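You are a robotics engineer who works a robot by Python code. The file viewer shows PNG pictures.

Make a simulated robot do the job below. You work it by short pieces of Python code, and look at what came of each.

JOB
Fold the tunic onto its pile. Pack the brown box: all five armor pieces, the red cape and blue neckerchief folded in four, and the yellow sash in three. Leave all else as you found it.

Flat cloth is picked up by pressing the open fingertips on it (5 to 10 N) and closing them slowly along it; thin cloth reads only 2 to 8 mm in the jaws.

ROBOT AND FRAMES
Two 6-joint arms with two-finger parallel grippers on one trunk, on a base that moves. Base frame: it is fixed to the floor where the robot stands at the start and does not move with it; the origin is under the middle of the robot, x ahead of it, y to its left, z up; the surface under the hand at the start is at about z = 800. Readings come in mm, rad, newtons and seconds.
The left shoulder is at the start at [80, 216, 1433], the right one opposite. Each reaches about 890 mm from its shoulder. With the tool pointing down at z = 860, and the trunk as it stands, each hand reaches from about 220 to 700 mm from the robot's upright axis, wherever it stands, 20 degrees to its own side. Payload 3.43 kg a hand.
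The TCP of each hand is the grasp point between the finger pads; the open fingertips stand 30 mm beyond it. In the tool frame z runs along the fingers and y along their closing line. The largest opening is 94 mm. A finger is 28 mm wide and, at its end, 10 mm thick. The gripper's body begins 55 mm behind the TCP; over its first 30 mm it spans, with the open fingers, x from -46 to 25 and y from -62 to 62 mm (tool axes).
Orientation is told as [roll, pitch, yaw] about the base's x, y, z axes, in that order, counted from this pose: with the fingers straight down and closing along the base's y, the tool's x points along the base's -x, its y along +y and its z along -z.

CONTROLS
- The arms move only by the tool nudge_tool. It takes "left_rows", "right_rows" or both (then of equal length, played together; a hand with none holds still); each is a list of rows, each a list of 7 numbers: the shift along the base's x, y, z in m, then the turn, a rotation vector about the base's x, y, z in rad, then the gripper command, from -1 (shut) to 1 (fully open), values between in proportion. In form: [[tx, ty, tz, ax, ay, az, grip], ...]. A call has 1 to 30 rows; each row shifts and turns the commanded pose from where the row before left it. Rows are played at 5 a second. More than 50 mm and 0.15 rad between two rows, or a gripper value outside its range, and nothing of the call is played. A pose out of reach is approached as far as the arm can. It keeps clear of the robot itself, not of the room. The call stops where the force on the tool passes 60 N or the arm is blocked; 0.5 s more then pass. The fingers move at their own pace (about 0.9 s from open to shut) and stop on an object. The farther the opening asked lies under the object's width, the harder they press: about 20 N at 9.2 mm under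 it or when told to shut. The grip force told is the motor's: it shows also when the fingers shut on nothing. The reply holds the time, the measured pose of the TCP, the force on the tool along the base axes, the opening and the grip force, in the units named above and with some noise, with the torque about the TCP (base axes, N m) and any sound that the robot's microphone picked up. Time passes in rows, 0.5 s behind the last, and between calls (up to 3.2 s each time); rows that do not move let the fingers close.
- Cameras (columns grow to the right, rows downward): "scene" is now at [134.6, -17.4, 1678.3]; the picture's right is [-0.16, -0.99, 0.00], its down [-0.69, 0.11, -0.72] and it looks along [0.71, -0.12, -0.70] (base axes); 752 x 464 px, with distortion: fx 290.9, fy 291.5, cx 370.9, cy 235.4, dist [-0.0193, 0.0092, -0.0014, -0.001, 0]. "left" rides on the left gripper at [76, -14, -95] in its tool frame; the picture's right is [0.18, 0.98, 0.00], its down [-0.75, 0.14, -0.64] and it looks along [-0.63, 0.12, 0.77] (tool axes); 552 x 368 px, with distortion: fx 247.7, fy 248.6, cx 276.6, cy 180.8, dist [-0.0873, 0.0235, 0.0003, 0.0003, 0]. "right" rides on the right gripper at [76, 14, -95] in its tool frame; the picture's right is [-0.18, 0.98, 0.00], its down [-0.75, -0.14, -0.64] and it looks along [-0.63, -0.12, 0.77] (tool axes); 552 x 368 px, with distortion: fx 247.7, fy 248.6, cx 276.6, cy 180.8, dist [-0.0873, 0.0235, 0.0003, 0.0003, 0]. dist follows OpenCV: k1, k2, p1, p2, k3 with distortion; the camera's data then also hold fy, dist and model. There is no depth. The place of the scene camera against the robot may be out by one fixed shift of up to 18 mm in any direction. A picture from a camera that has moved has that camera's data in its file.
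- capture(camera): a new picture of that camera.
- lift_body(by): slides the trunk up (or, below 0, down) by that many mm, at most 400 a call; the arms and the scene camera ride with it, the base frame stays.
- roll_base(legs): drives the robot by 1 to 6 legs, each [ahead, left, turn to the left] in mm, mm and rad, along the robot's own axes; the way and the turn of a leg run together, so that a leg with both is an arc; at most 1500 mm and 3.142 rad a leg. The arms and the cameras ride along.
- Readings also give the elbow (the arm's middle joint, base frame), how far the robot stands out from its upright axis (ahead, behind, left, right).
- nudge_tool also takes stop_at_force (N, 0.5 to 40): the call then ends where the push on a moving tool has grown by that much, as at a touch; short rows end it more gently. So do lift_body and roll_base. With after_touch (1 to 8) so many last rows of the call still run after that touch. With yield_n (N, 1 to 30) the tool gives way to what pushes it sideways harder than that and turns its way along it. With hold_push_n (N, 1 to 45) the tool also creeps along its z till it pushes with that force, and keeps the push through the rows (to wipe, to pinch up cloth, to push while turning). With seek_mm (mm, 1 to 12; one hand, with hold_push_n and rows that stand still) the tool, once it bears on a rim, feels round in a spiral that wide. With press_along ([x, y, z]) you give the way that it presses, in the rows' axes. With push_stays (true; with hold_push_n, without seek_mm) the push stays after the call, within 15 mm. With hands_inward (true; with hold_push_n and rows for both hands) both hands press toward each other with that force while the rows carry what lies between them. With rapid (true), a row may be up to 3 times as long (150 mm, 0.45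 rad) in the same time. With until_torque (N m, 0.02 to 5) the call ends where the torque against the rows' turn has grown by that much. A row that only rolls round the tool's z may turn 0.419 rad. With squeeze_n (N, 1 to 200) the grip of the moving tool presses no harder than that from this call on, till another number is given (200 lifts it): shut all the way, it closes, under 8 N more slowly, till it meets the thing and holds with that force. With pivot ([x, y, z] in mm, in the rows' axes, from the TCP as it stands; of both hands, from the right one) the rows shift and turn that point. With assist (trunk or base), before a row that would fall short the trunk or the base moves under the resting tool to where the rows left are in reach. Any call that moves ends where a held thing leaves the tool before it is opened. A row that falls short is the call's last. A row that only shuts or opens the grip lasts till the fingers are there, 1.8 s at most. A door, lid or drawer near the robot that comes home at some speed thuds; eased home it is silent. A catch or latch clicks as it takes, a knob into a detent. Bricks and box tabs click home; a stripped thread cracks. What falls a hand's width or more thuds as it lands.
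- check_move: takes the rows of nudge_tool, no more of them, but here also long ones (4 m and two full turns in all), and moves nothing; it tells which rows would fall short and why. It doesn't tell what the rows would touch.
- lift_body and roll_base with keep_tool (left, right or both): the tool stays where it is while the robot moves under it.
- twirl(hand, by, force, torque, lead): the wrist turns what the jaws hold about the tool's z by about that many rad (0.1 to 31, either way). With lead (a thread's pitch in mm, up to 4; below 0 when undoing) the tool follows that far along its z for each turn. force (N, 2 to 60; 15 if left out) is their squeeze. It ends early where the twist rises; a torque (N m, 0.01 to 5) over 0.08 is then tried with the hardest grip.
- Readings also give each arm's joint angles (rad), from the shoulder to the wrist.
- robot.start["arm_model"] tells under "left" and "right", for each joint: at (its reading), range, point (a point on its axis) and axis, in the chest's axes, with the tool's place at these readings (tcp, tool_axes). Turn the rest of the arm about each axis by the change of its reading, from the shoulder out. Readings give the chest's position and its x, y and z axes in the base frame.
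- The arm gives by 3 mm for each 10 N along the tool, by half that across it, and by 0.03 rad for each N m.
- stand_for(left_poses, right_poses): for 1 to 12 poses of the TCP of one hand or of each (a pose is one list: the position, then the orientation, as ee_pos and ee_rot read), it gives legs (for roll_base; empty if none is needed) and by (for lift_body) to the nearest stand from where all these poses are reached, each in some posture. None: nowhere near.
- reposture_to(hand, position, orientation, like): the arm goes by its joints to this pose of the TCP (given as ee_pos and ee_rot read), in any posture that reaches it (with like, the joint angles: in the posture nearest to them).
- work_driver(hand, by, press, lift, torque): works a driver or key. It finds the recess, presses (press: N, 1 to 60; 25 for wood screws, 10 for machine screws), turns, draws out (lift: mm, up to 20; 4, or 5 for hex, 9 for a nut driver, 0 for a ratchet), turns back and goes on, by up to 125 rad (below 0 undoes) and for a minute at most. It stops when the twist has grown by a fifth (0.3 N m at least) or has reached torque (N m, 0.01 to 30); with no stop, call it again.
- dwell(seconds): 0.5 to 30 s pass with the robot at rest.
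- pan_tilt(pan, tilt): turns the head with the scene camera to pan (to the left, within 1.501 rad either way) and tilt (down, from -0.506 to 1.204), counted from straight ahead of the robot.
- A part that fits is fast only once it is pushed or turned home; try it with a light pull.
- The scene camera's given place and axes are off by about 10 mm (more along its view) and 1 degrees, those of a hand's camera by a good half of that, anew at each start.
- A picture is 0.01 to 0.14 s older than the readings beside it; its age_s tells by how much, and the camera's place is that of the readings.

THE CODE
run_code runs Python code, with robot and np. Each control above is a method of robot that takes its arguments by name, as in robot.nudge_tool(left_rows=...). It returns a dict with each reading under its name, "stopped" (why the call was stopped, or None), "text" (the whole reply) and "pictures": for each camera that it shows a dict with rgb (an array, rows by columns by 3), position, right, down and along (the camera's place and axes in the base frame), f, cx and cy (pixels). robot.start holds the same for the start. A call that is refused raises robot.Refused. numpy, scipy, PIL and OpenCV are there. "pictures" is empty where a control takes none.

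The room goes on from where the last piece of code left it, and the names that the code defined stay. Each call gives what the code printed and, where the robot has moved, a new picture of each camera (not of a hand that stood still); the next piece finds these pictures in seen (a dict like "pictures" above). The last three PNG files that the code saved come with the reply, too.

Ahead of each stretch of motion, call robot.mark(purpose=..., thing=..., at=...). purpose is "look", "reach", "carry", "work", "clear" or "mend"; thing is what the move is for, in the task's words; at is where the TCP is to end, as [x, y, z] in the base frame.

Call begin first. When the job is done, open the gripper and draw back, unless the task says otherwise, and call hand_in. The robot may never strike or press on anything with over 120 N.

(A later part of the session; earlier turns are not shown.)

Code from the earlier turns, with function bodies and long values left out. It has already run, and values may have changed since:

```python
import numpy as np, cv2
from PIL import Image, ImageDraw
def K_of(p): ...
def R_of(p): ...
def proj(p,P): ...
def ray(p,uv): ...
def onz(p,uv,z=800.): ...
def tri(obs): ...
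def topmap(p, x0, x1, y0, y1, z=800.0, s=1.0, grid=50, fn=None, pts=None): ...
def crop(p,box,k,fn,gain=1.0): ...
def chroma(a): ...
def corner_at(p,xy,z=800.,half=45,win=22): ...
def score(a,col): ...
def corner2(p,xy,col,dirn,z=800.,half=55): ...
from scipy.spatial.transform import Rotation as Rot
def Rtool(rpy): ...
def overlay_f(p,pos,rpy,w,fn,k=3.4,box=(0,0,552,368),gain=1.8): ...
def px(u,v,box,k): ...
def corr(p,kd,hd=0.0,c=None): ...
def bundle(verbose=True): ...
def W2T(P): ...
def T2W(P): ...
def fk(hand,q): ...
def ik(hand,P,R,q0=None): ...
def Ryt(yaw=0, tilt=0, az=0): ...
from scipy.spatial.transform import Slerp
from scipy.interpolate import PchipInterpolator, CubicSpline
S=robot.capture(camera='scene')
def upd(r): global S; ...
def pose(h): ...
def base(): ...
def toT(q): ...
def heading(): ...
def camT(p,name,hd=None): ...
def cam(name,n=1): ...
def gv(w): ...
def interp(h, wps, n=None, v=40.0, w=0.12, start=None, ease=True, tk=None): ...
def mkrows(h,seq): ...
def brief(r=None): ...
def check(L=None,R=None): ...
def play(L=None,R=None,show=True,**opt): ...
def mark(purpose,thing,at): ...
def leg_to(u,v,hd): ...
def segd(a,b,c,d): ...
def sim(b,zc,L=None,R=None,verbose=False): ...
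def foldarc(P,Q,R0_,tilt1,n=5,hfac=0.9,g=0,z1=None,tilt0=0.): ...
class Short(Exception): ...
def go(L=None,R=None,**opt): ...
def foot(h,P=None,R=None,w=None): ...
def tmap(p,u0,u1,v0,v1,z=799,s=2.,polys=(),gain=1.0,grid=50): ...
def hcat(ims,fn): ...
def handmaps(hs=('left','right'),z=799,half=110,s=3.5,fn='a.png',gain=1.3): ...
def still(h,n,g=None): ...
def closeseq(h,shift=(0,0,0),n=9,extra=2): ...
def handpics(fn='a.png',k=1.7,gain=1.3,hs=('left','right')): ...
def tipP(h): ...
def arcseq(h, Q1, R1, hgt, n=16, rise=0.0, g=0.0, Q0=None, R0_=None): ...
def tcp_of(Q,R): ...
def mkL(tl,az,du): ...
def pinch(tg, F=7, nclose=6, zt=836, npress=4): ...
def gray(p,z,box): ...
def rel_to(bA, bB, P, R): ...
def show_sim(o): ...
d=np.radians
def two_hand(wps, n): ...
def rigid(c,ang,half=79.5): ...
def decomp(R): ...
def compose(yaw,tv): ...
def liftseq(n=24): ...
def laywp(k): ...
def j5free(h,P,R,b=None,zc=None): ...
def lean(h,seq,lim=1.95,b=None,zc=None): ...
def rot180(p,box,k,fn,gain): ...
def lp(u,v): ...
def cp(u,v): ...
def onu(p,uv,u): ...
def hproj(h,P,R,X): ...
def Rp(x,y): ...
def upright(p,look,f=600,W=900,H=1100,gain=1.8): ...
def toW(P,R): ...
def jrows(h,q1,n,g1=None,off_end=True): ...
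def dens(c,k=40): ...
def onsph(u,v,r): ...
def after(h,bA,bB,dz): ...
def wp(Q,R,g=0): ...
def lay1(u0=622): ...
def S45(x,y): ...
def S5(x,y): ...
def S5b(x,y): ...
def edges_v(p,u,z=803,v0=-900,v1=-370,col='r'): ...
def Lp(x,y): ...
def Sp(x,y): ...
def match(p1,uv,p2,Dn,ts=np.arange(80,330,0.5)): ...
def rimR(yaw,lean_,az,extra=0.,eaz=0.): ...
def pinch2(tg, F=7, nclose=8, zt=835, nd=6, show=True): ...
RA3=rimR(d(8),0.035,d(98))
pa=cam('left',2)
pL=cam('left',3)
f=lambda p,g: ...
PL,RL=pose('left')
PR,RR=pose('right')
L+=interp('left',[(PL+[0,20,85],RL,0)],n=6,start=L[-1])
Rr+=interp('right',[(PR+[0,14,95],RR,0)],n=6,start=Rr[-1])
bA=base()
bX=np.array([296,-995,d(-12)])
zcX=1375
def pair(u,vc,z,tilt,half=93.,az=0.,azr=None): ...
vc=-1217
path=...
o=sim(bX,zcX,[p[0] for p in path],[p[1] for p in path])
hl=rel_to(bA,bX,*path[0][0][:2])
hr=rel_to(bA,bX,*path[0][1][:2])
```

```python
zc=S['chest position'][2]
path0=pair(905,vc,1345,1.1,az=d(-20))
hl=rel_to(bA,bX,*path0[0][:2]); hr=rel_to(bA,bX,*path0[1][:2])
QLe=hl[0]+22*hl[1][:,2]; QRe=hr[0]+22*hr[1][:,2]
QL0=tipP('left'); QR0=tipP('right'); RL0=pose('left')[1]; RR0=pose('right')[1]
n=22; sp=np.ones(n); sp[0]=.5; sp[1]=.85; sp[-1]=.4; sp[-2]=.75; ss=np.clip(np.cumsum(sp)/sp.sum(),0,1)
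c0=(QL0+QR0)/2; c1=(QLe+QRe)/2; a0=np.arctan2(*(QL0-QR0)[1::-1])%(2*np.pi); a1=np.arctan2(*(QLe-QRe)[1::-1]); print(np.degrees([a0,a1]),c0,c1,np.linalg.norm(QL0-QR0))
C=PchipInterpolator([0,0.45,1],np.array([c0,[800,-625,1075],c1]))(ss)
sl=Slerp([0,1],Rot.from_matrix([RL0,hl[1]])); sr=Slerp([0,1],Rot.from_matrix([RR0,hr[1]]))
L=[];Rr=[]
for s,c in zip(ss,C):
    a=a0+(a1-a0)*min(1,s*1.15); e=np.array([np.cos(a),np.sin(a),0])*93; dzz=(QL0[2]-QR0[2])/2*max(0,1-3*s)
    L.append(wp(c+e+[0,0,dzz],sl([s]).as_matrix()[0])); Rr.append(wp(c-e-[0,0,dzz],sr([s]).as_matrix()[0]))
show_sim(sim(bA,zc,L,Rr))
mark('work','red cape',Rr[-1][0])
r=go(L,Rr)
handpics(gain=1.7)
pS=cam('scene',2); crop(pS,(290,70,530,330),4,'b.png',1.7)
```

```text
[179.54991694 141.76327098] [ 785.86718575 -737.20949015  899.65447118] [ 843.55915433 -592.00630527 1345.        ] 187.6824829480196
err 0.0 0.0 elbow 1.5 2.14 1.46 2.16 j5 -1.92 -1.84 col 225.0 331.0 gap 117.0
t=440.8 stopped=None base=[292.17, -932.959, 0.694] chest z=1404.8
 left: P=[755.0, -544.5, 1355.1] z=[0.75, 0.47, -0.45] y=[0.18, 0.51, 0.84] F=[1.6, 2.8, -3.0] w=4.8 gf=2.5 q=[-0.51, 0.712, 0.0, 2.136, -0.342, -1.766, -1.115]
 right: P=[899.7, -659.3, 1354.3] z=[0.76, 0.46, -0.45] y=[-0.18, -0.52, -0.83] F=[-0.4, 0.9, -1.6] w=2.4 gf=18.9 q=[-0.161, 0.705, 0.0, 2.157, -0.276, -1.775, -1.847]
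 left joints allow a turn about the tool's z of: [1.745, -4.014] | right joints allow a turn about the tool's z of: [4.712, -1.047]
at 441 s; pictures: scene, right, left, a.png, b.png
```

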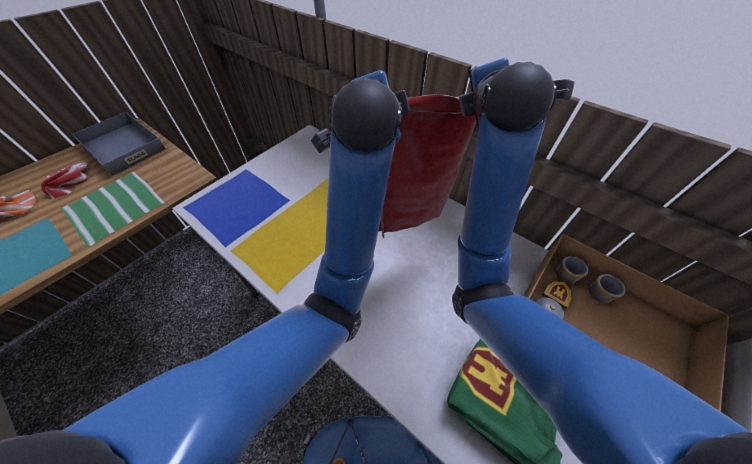

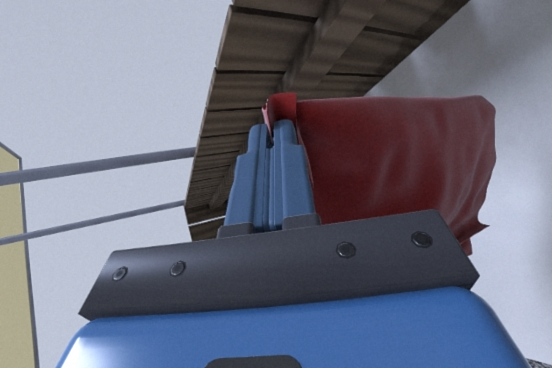

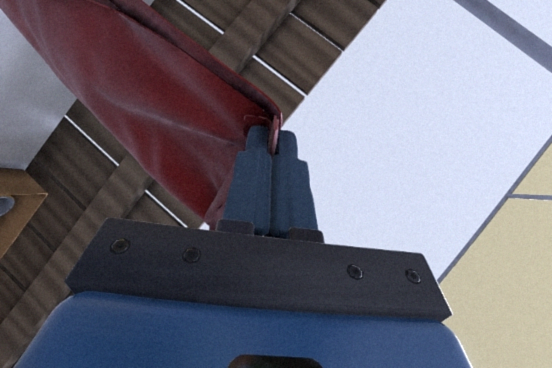

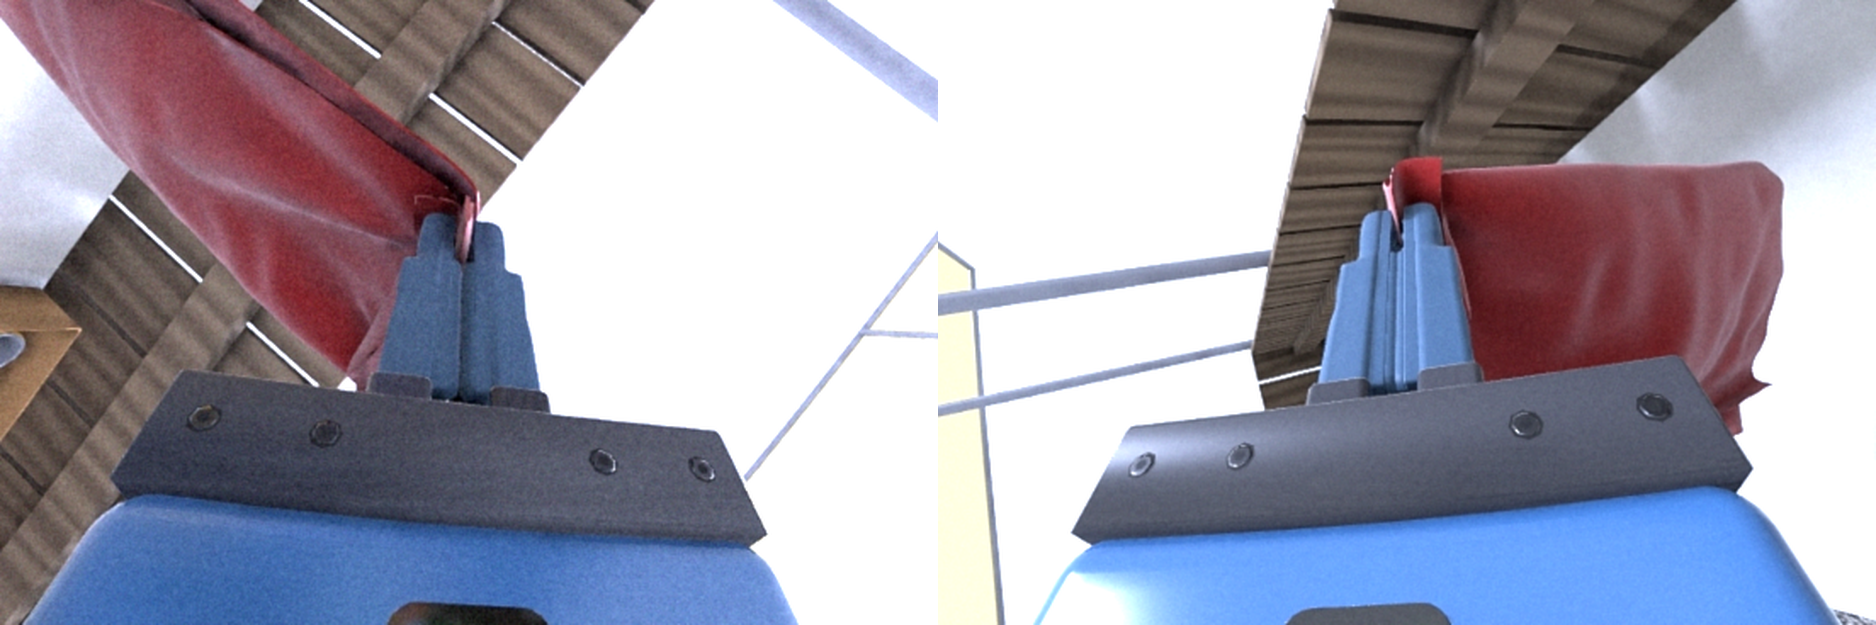

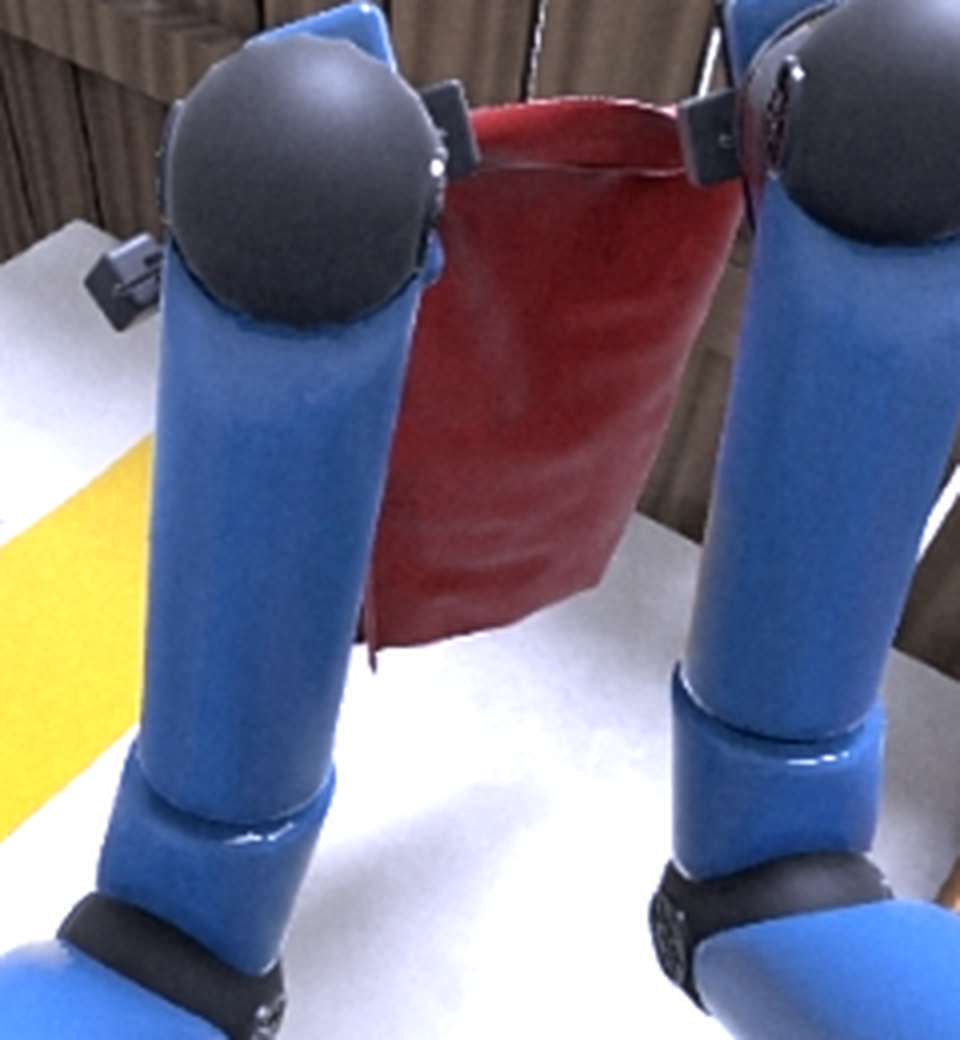

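```python
mark('carry','red cape',path0[1][0])
r=upd(robot.roll_base(legs=[leg_to(*bX)])); brief(r)
upd(robot.dwell(seconds=1.0))
pS=cam('scene',3); pR=cam('right',2); pL=cam('left',2)
crop(pS,(290,70,560,330),4,'b.png',1.7)
handpics(gain=1.7)
```

```text
t=444.4 stopped=None base=[292.725, -987.224, -0.239] chest z=1404.8
 left: P=[881.1, -1126.4, 1354.9] z=[0.83, -0.32, -0.45] y=[0.52, 0.16, 0.84] F=[3.7, -1.0, -1.7] w=4.8 gf=2.2 q=[-0.504, 0.71, 0.0, 2.14, -0.333, -1.768, -1.121]
 right: P=[876.2, -1312.0, 1354.7] z=[0.83, -0.33, -0.45] y=[-0.52, -0.17, -0.83] F=[2.3, 2.4, 0.8] w=2.4 gf=18.6 q=[-0.161, 0.703, 0.0, 2.161, -0.276, -1.775, -1.848]
at 446 s; pictures: scene, right, left, b.png, a.png
```

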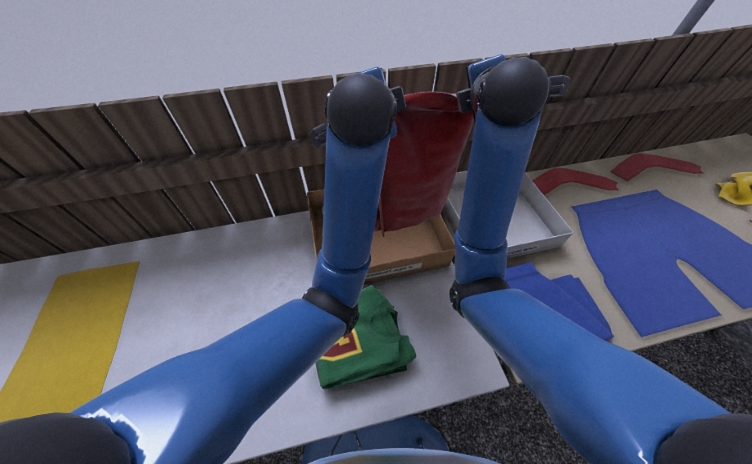

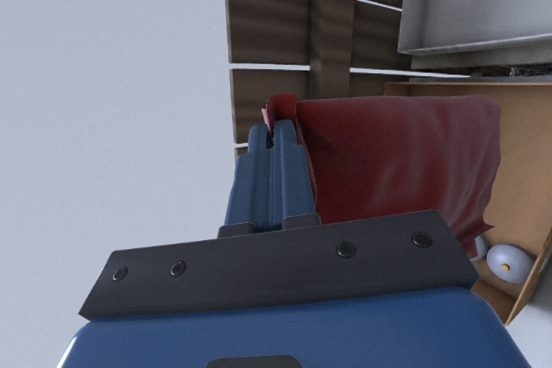

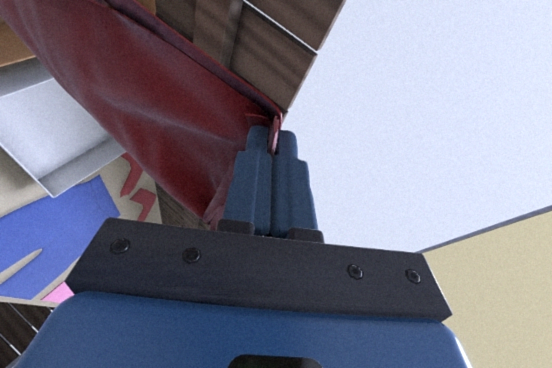

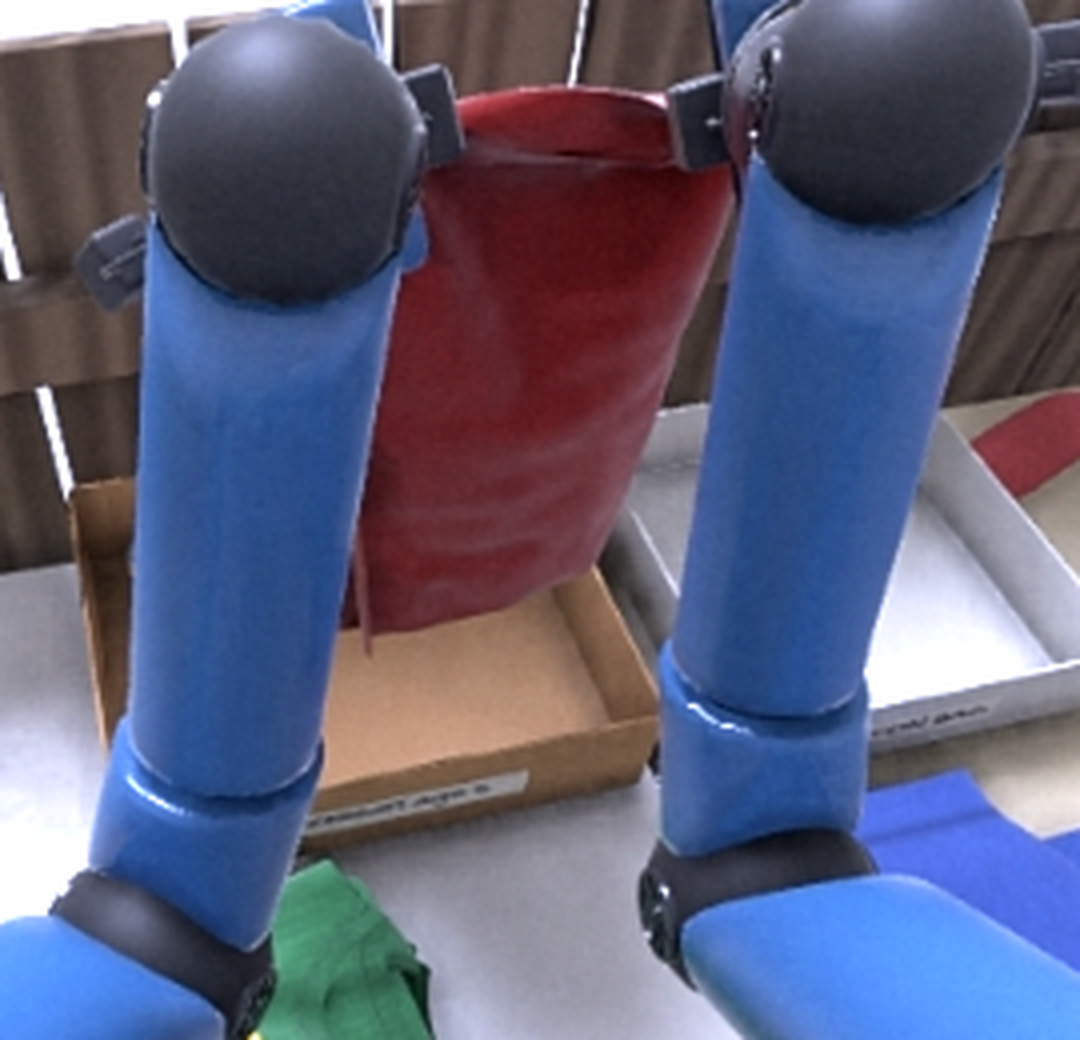

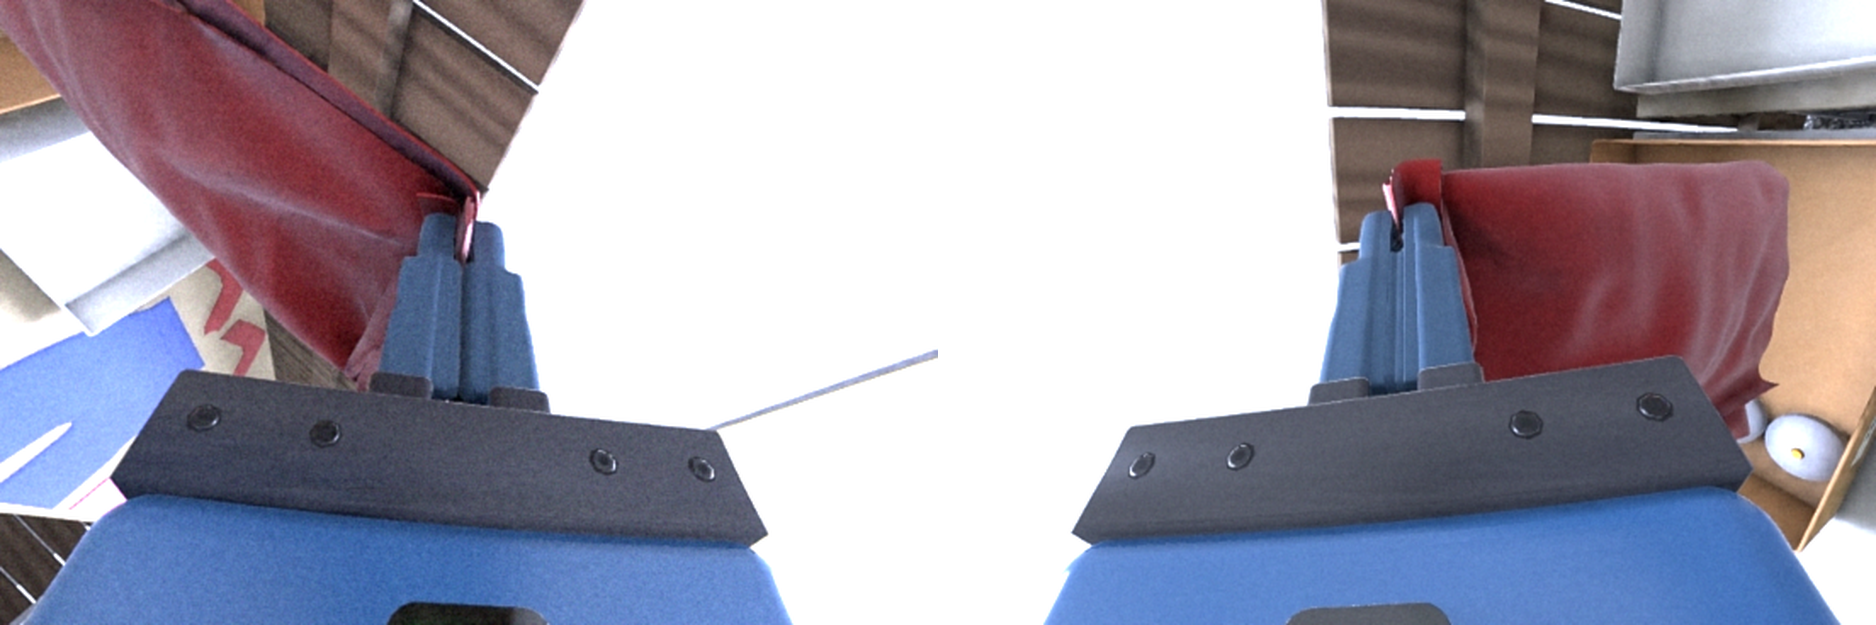

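```python
def S4(x,y): return (290+x/4-0.5,70+y/4-0.5)
print('flap',tri([(pS,S4(368,655)),(pR,(493.5,226))]))
print('right',tri([(pS,S4(592,570)),(pR,(499.5,106))]))
Dn=dens(np.array([S4(*q) for q in [(340,628),(400,632),(500,612),(540,590),(592,570)]]))
for q in [(500,130),(500,155),(492,180),(485,210),(477,250)]: print(q,match(pR,q,pS,Dn,np.arange(300,600,1.)))
print('rim',onz(pS,[S4(657,718),S4(72,488),S4(330,782)],901).round(),onz(pR,[(384,83),(508,324),(550,84)],901).round())
print(tipP('left'),tipP('right'))
```

```text
flap (array([  896.09530293, -1146.4863358 ,   952.82471159]), [array([1.4, 1.5]), array([-4.2,  0.9])])
right (array([  931.88448512, -1329.40932181,   958.72772079]), [array([1.2, 0.9]), array([-3.6,  1.8])])
(500, 130) (array([  909., -1303.,   991.]), np.float64(0.08))
(500, 155) (array([  899., -1271.,   995.]), np.float64(0.08))
(492, 180) (array([  909., -1226.,   965.]), np.float64(0.0))
(485, 210) (array([  904., -1178.,   971.]), np.float64(0.04))
(477, 250) (array([  886., -1129.,  1007.]), np.float64(0.03))
rim [[  833. -1350.   901.]
 [ 1177.  -949.   901.]
 [  836. -1100.   901.]] [[ 1184. -1363.   901.]
 [  833.  -958.   901.]
 [  896. -1363.   901.]]
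[  899.68045634 -1134.55310308  1345.42323925] [  894.6496707  -1320.30778222  1345.31345272]
at 446 s; pictures: none, as the robot has not moved
```

```python
mark('carry','red cape',(845,-1312,1215))
r=upd(robot.lift_body(by=-35))
vc=-1220
def pair(u,vc,z,tilt,half=93.,az=0.,du=0.,dz=0.):
    return wp((u+du,vc+half,z+dz),Ryt(d(-90),tilt,az)),wp((u-du,vc-half,z-dz),Ryt(d(90),tilt,az))
def pairgo(ps,n,tk=None): return interp('left',[p[0] for p in ps],n=n,tk=tk),interp('right',[p[1] for p in ps],n=n,tk=tk)
L,Rr=pairgo([pair(872,vc,1265,1.02,az=d(-18),du=6),pair(850,vc,1212,0.92,az=d(-18),du=8)],10)
show_sim(sim(base(),S['chest position'][2],L,Rr))
r=go(L,Rr)
pS=cam('scene',2); pR=cam('right',2)
crop(pS,(290,90,560,330),4,'b.png',1.7)
handpics(gain=1.7)
```

```text
err 0.0 0.0 elbow 2.14 2.18 2.17 2.28 j5 -1.83 -1.86 col 281.0 341.0 gap 176.0
t=450.4 stopped=None base=[292.731, -987.323, -0.237] chest z=1370.3
 left: P=[842.2, -1122.0, 1225.2] z=[0.76, -0.25, -0.61] y=[0.64, 0.11, 0.76] F=[3.8, 0.0, -1.3] w=3.7 gf=19.5 q=[-0.565, 0.531, 0.0, 2.18, -0.393, -1.831, -1.059]
 right: P=[825.9, -1307.4, 1225.2] z=[0.76, -0.25, -0.6] y=[-0.64, -0.12, -0.76] F=[1.9, 1.5, -0.9] w=2.4 gf=17.9 q=[-0.12, 0.483, 0.0, 2.288, -0.166, -1.852, -1.808]
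 left joints allow a turn about the tool's z of: [1.92, -4.014] | right joints allow a turn about the tool's z of: [4.712, -1.047]
at 451 s; pictures: scene, right, left, b.png, a.png
```

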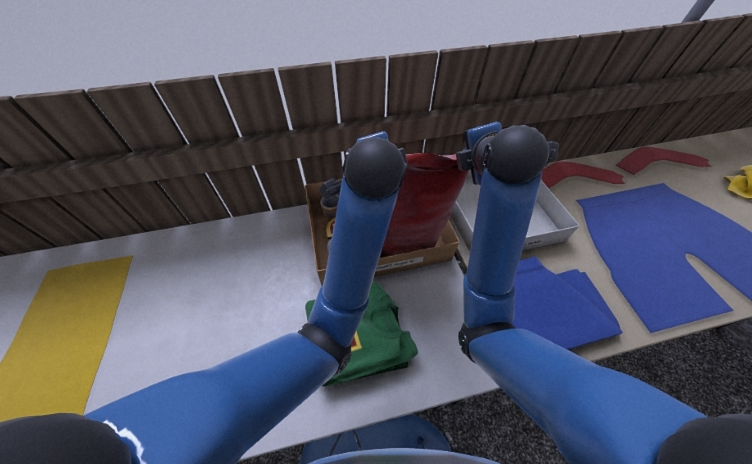

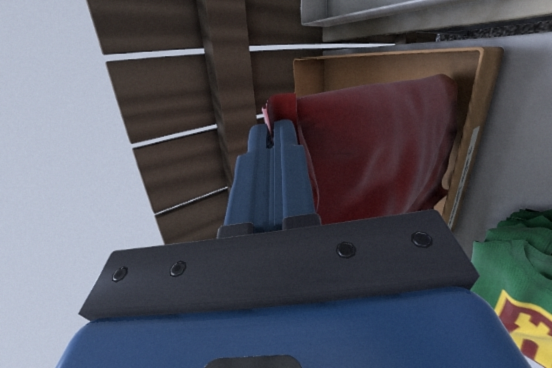

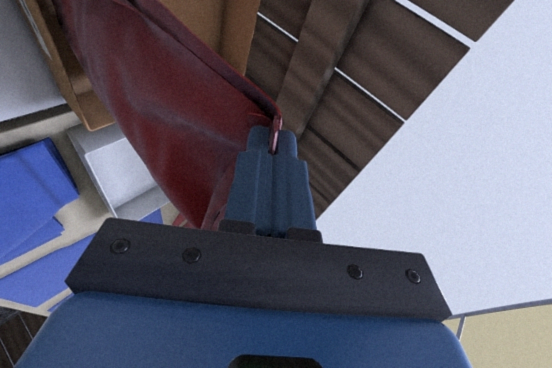

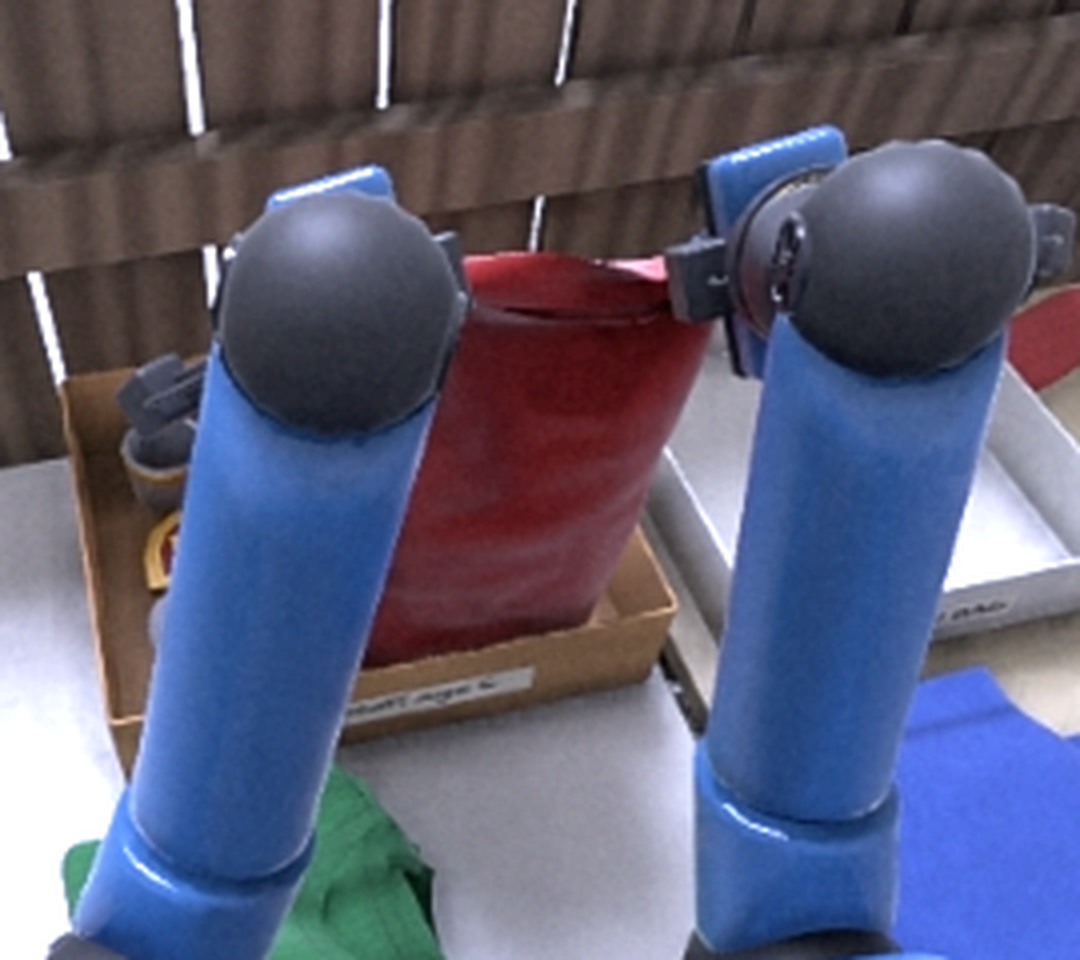

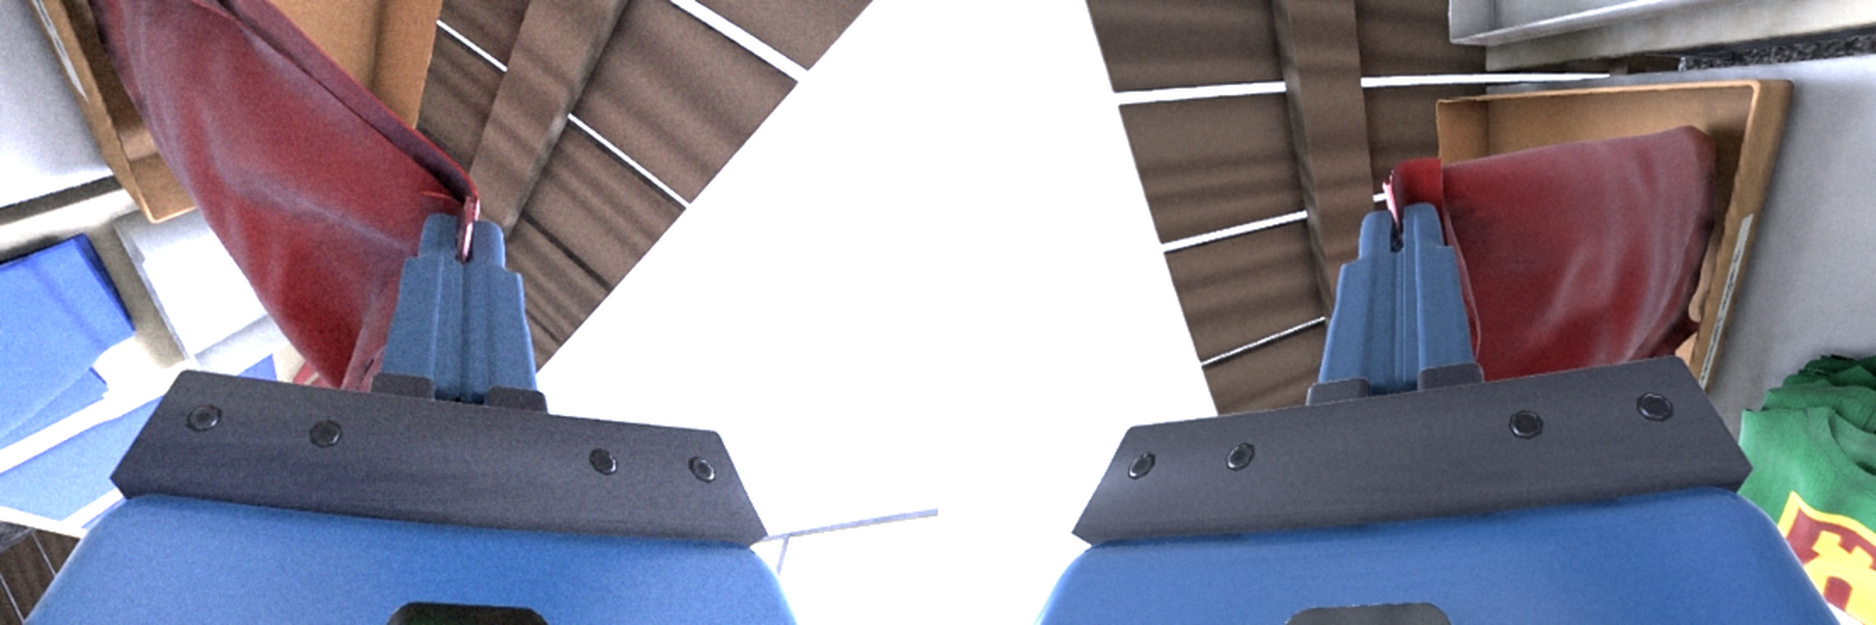

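```python
L,Rr=pairgo([pair(892,vc,1192,0.88,az=d(-18),du=6),pair(955,vc,1140,0.8,az=d(-18),du=3),pair(1082,vc,985,0.85,az=d(-18))],13,tk=[0,0.2,0.45,1])
show_sim(sim(base(),S['chest position'][2],L,Rr))
mark('work','red cape',Rr[-1][0])
r=go(L,Rr)
pS=cam('scene',3); pR=cam('right',2); pL=cam('left',2)
crop(pS,(290,130,520,310),5,'b.png',1.7)
handpics(gain=1.7)
```

```text
err 0.0 0.0 elbow 1.11 2.15 0.89 2.25 j5 -1.82 -1.84 col 285.0 343.0 gap 181.0
t=454.1 stopped=None base=[292.731, -987.323, -0.237] chest z=1370.3
 left: P=[1066.4, -1120.7, 999.9] z=[0.71, -0.23, -0.66] y=[0.7, 0.11, 0.71] F=[3.0, -0.5, -1.0] w=3.7 gf=20.0 q=[-0.271, 0.661, 0.0, 1.115, -0.171, -0.946, -1.023]
 right: P=[1065.5, -1307.4, 999.2] z=[0.71, -0.23, -0.66] y=[-0.7, -0.1, -0.71] F=[1.7, 2.6, 0.3] w=2.4 gf=18.9 q=[-0.162, 0.775, 0.0, 0.906, -0.243, -0.866, -1.56]
 left joints allow a turn about the tool's z of: [1.92, -4.014] | right joints allow a turn about the tool's z of: [4.538, -1.396]
at 454 s; pictures: scene, right, left, b.png, a.png
```

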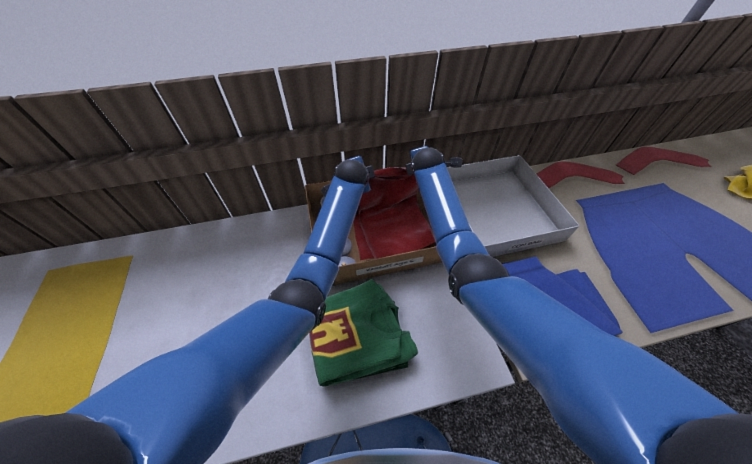

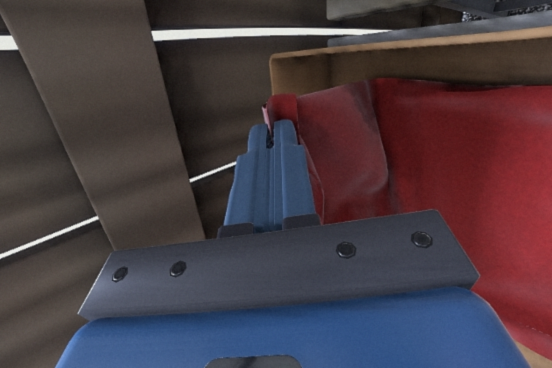

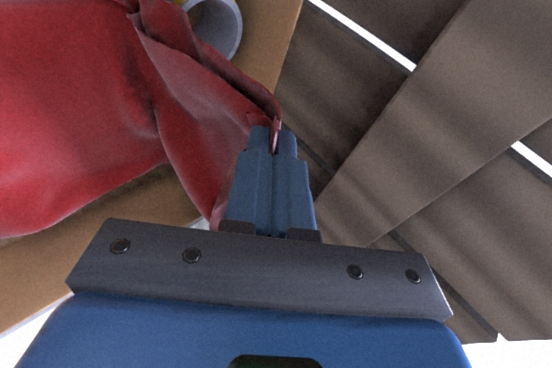

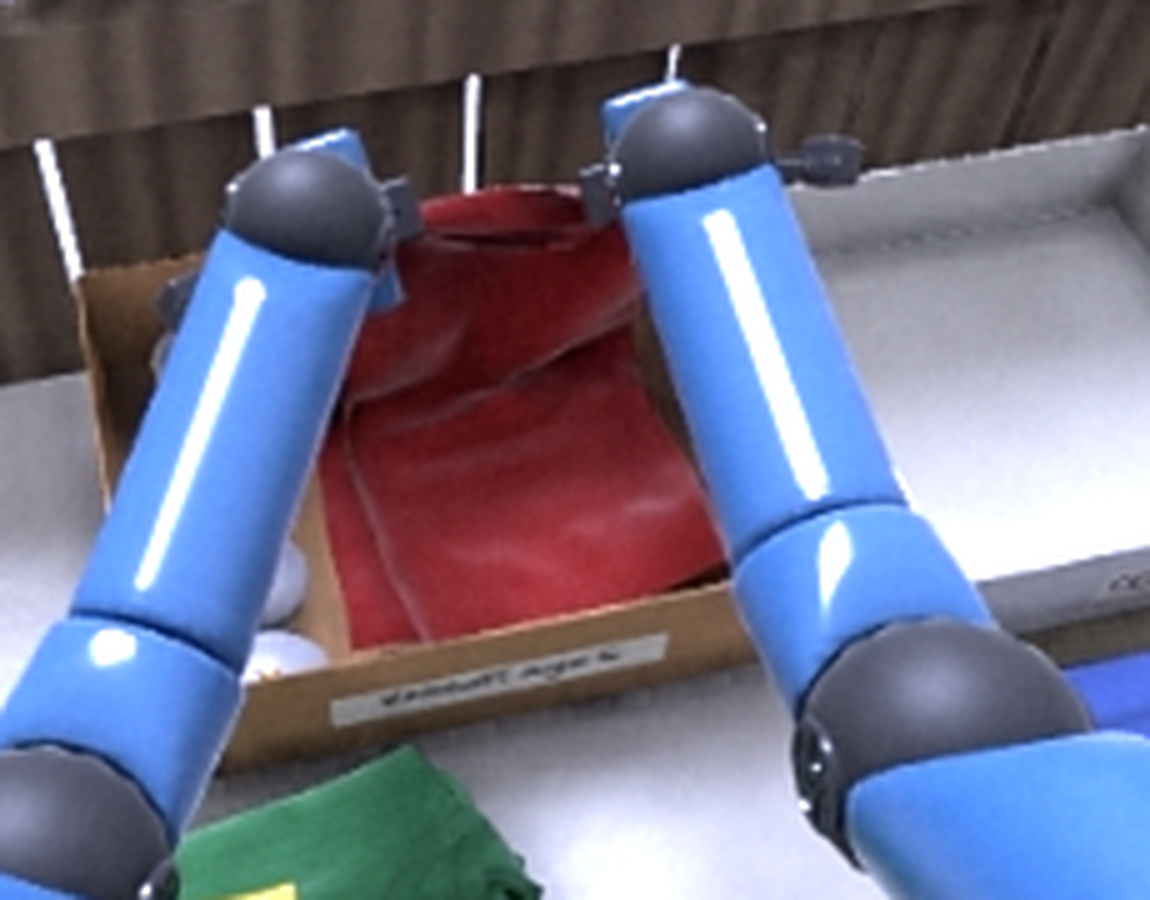

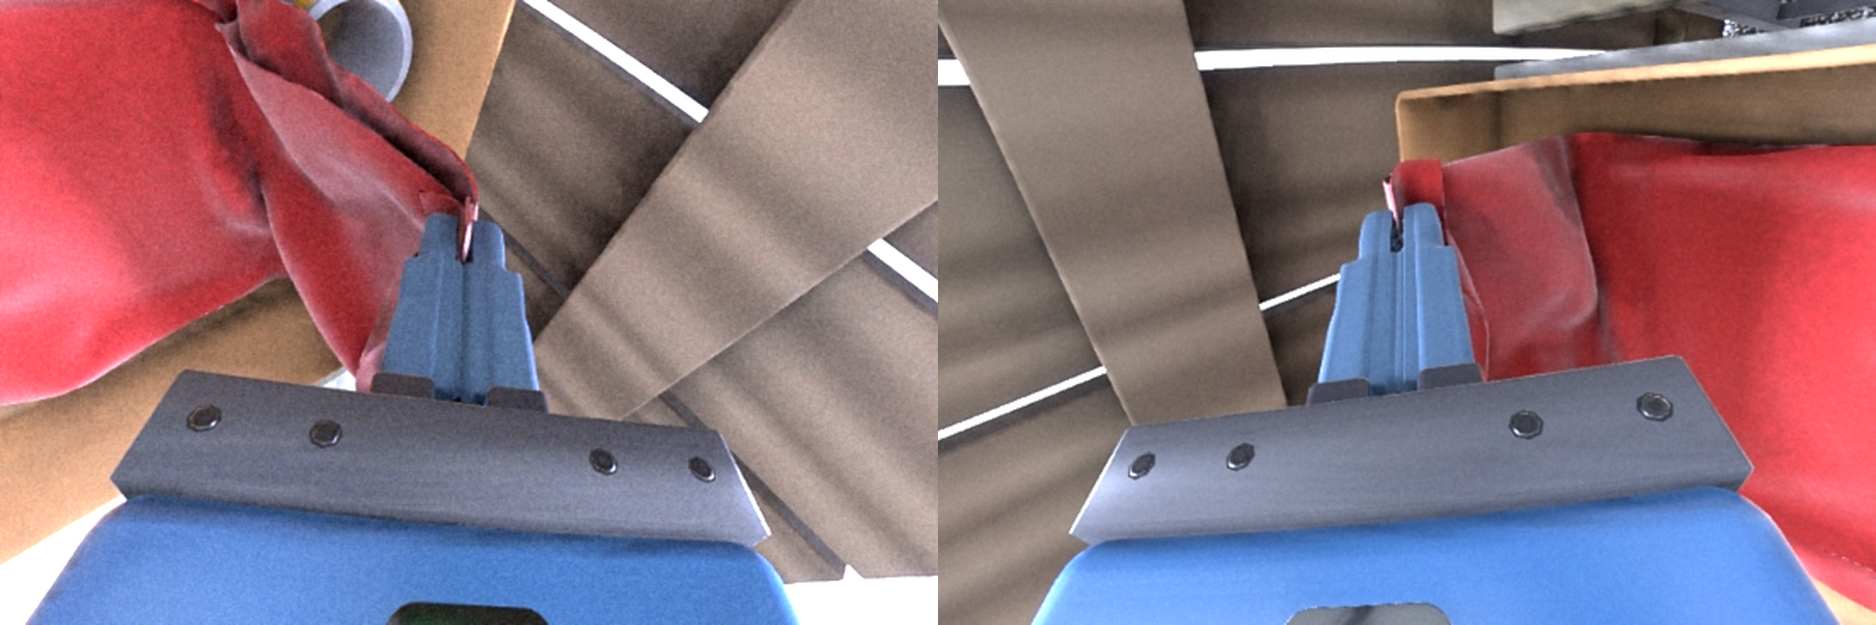

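```python
pS=cam('scene',6); pR=cam('right',3); pL=cam('left',3)
box=[(835,-950),(1166,-950),(1166,-1356),(835,-1356),(835,-950)]
hcat([tmap(p,820,1180,-1380,-1040,z=808,s=1.8,gain=1.9,polys=[box]) for p in (pS,pL,pR)],'a.png')
crop(pS,(345,205,450,275),12,'b.png',2.1)
```

```text
at 454 s; pictures: a.png, b.png
```

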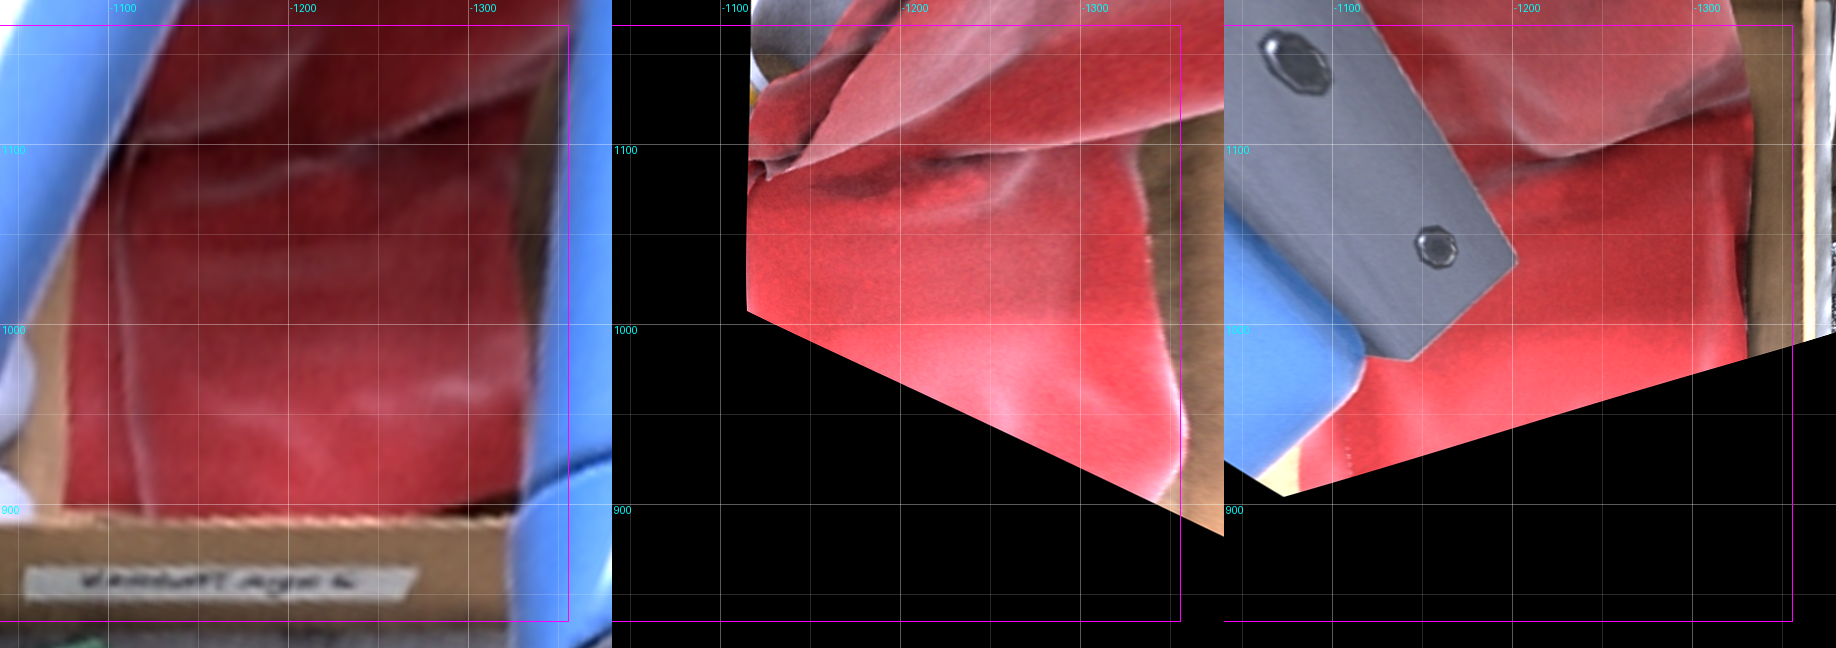

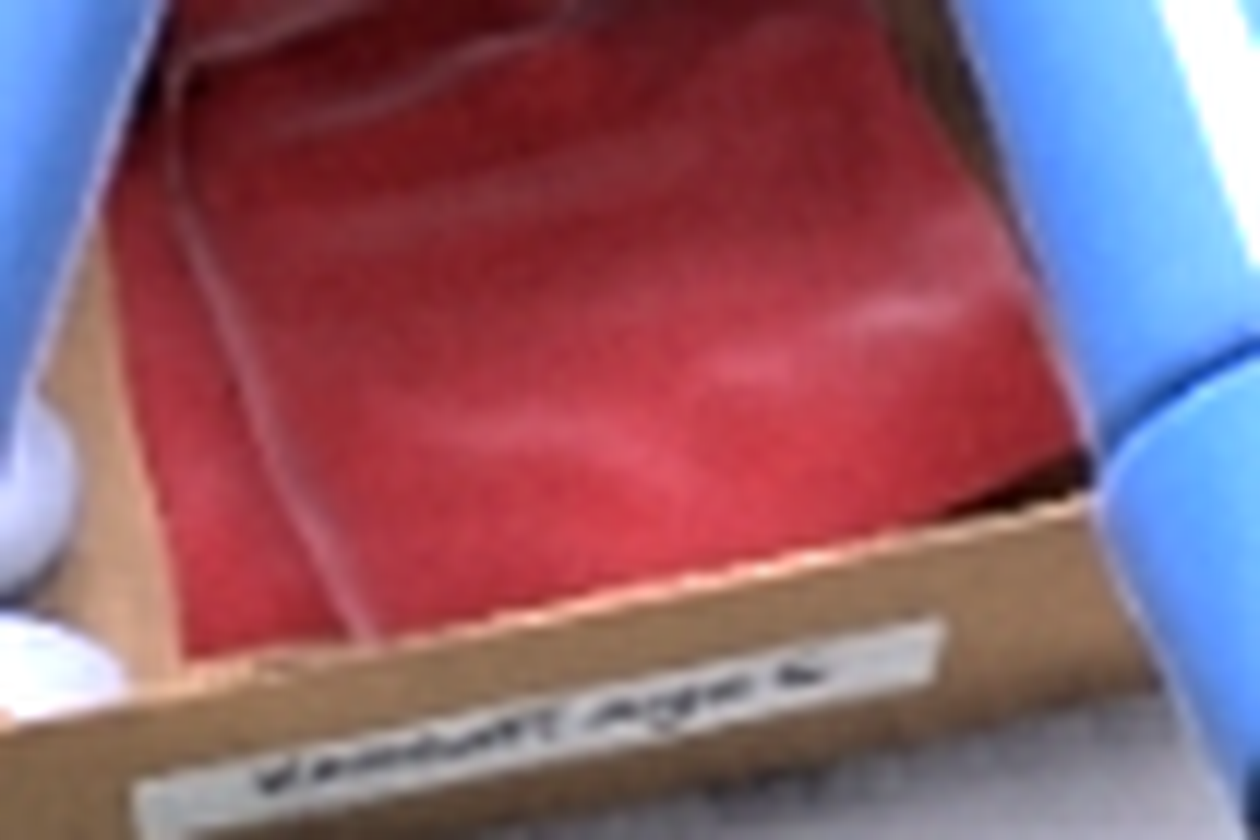

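```python
L,Rr=pairgo([pair(1048,vc,972,0.72,az=d(-18),du=-3),pair(990,vc,935,0.45,az=d(-18),du=-6),pair(952,vc,885,0.18,az=d(-15),du=-8)],10,tk=[0,0.25,0.63,1])
show_sim(sim(base(),S['chest position'][2],L,Rr))
mark('work','red cape',Rr[-1][0])
r=go(L,Rr)
pS=cam('scene',3); pR=cam('right',3); pL=cam('left',3)
hcat([tmap(p,820,1180,-1380,-1040,z=808,s=1.8,gain=1.9,polys=[box]) for p in (pS,pL,pR)],'b.png')
handpics(gain=1.9)
```

```text
err 0.0 0.0 elbow 0.97 1.23 0.74 1.04 j5 -1.5 -1.39 col 336.0 389.0 gap 181.0
t=456.6 stopped=None base=[292.731, -987.323, -0.237] chest z=1370.3
 left: P=[939.7, -1127.2, 906.5] z=[0.17, -0.04, -0.98] y=[0.98, -0.0, 0.17] F=[1.0, -0.5, 0.3] w=3.7 gf=20.0 q=[-0.353, 0.689, 0.0, 0.979, -0.061, -1.497, -0.99]
 right: P=[956.9, -1313.0, 907.1] z=[0.17, -0.05, -0.98] y=[-0.98, -0.0, -0.17] F=[1.1, 0.3, -0.2] w=2.4 gf=19.3 q=[-0.091, 0.808, 0.0, 0.763, -0.021, -1.388, -1.709]
 left joints allow a turn about the tool's z of: [1.92, -3.84] | right joints allow a turn about the tool's z of: [4.712, -1.222]
at 457 s; pictures: scene, right, left, b.png, a.png
```

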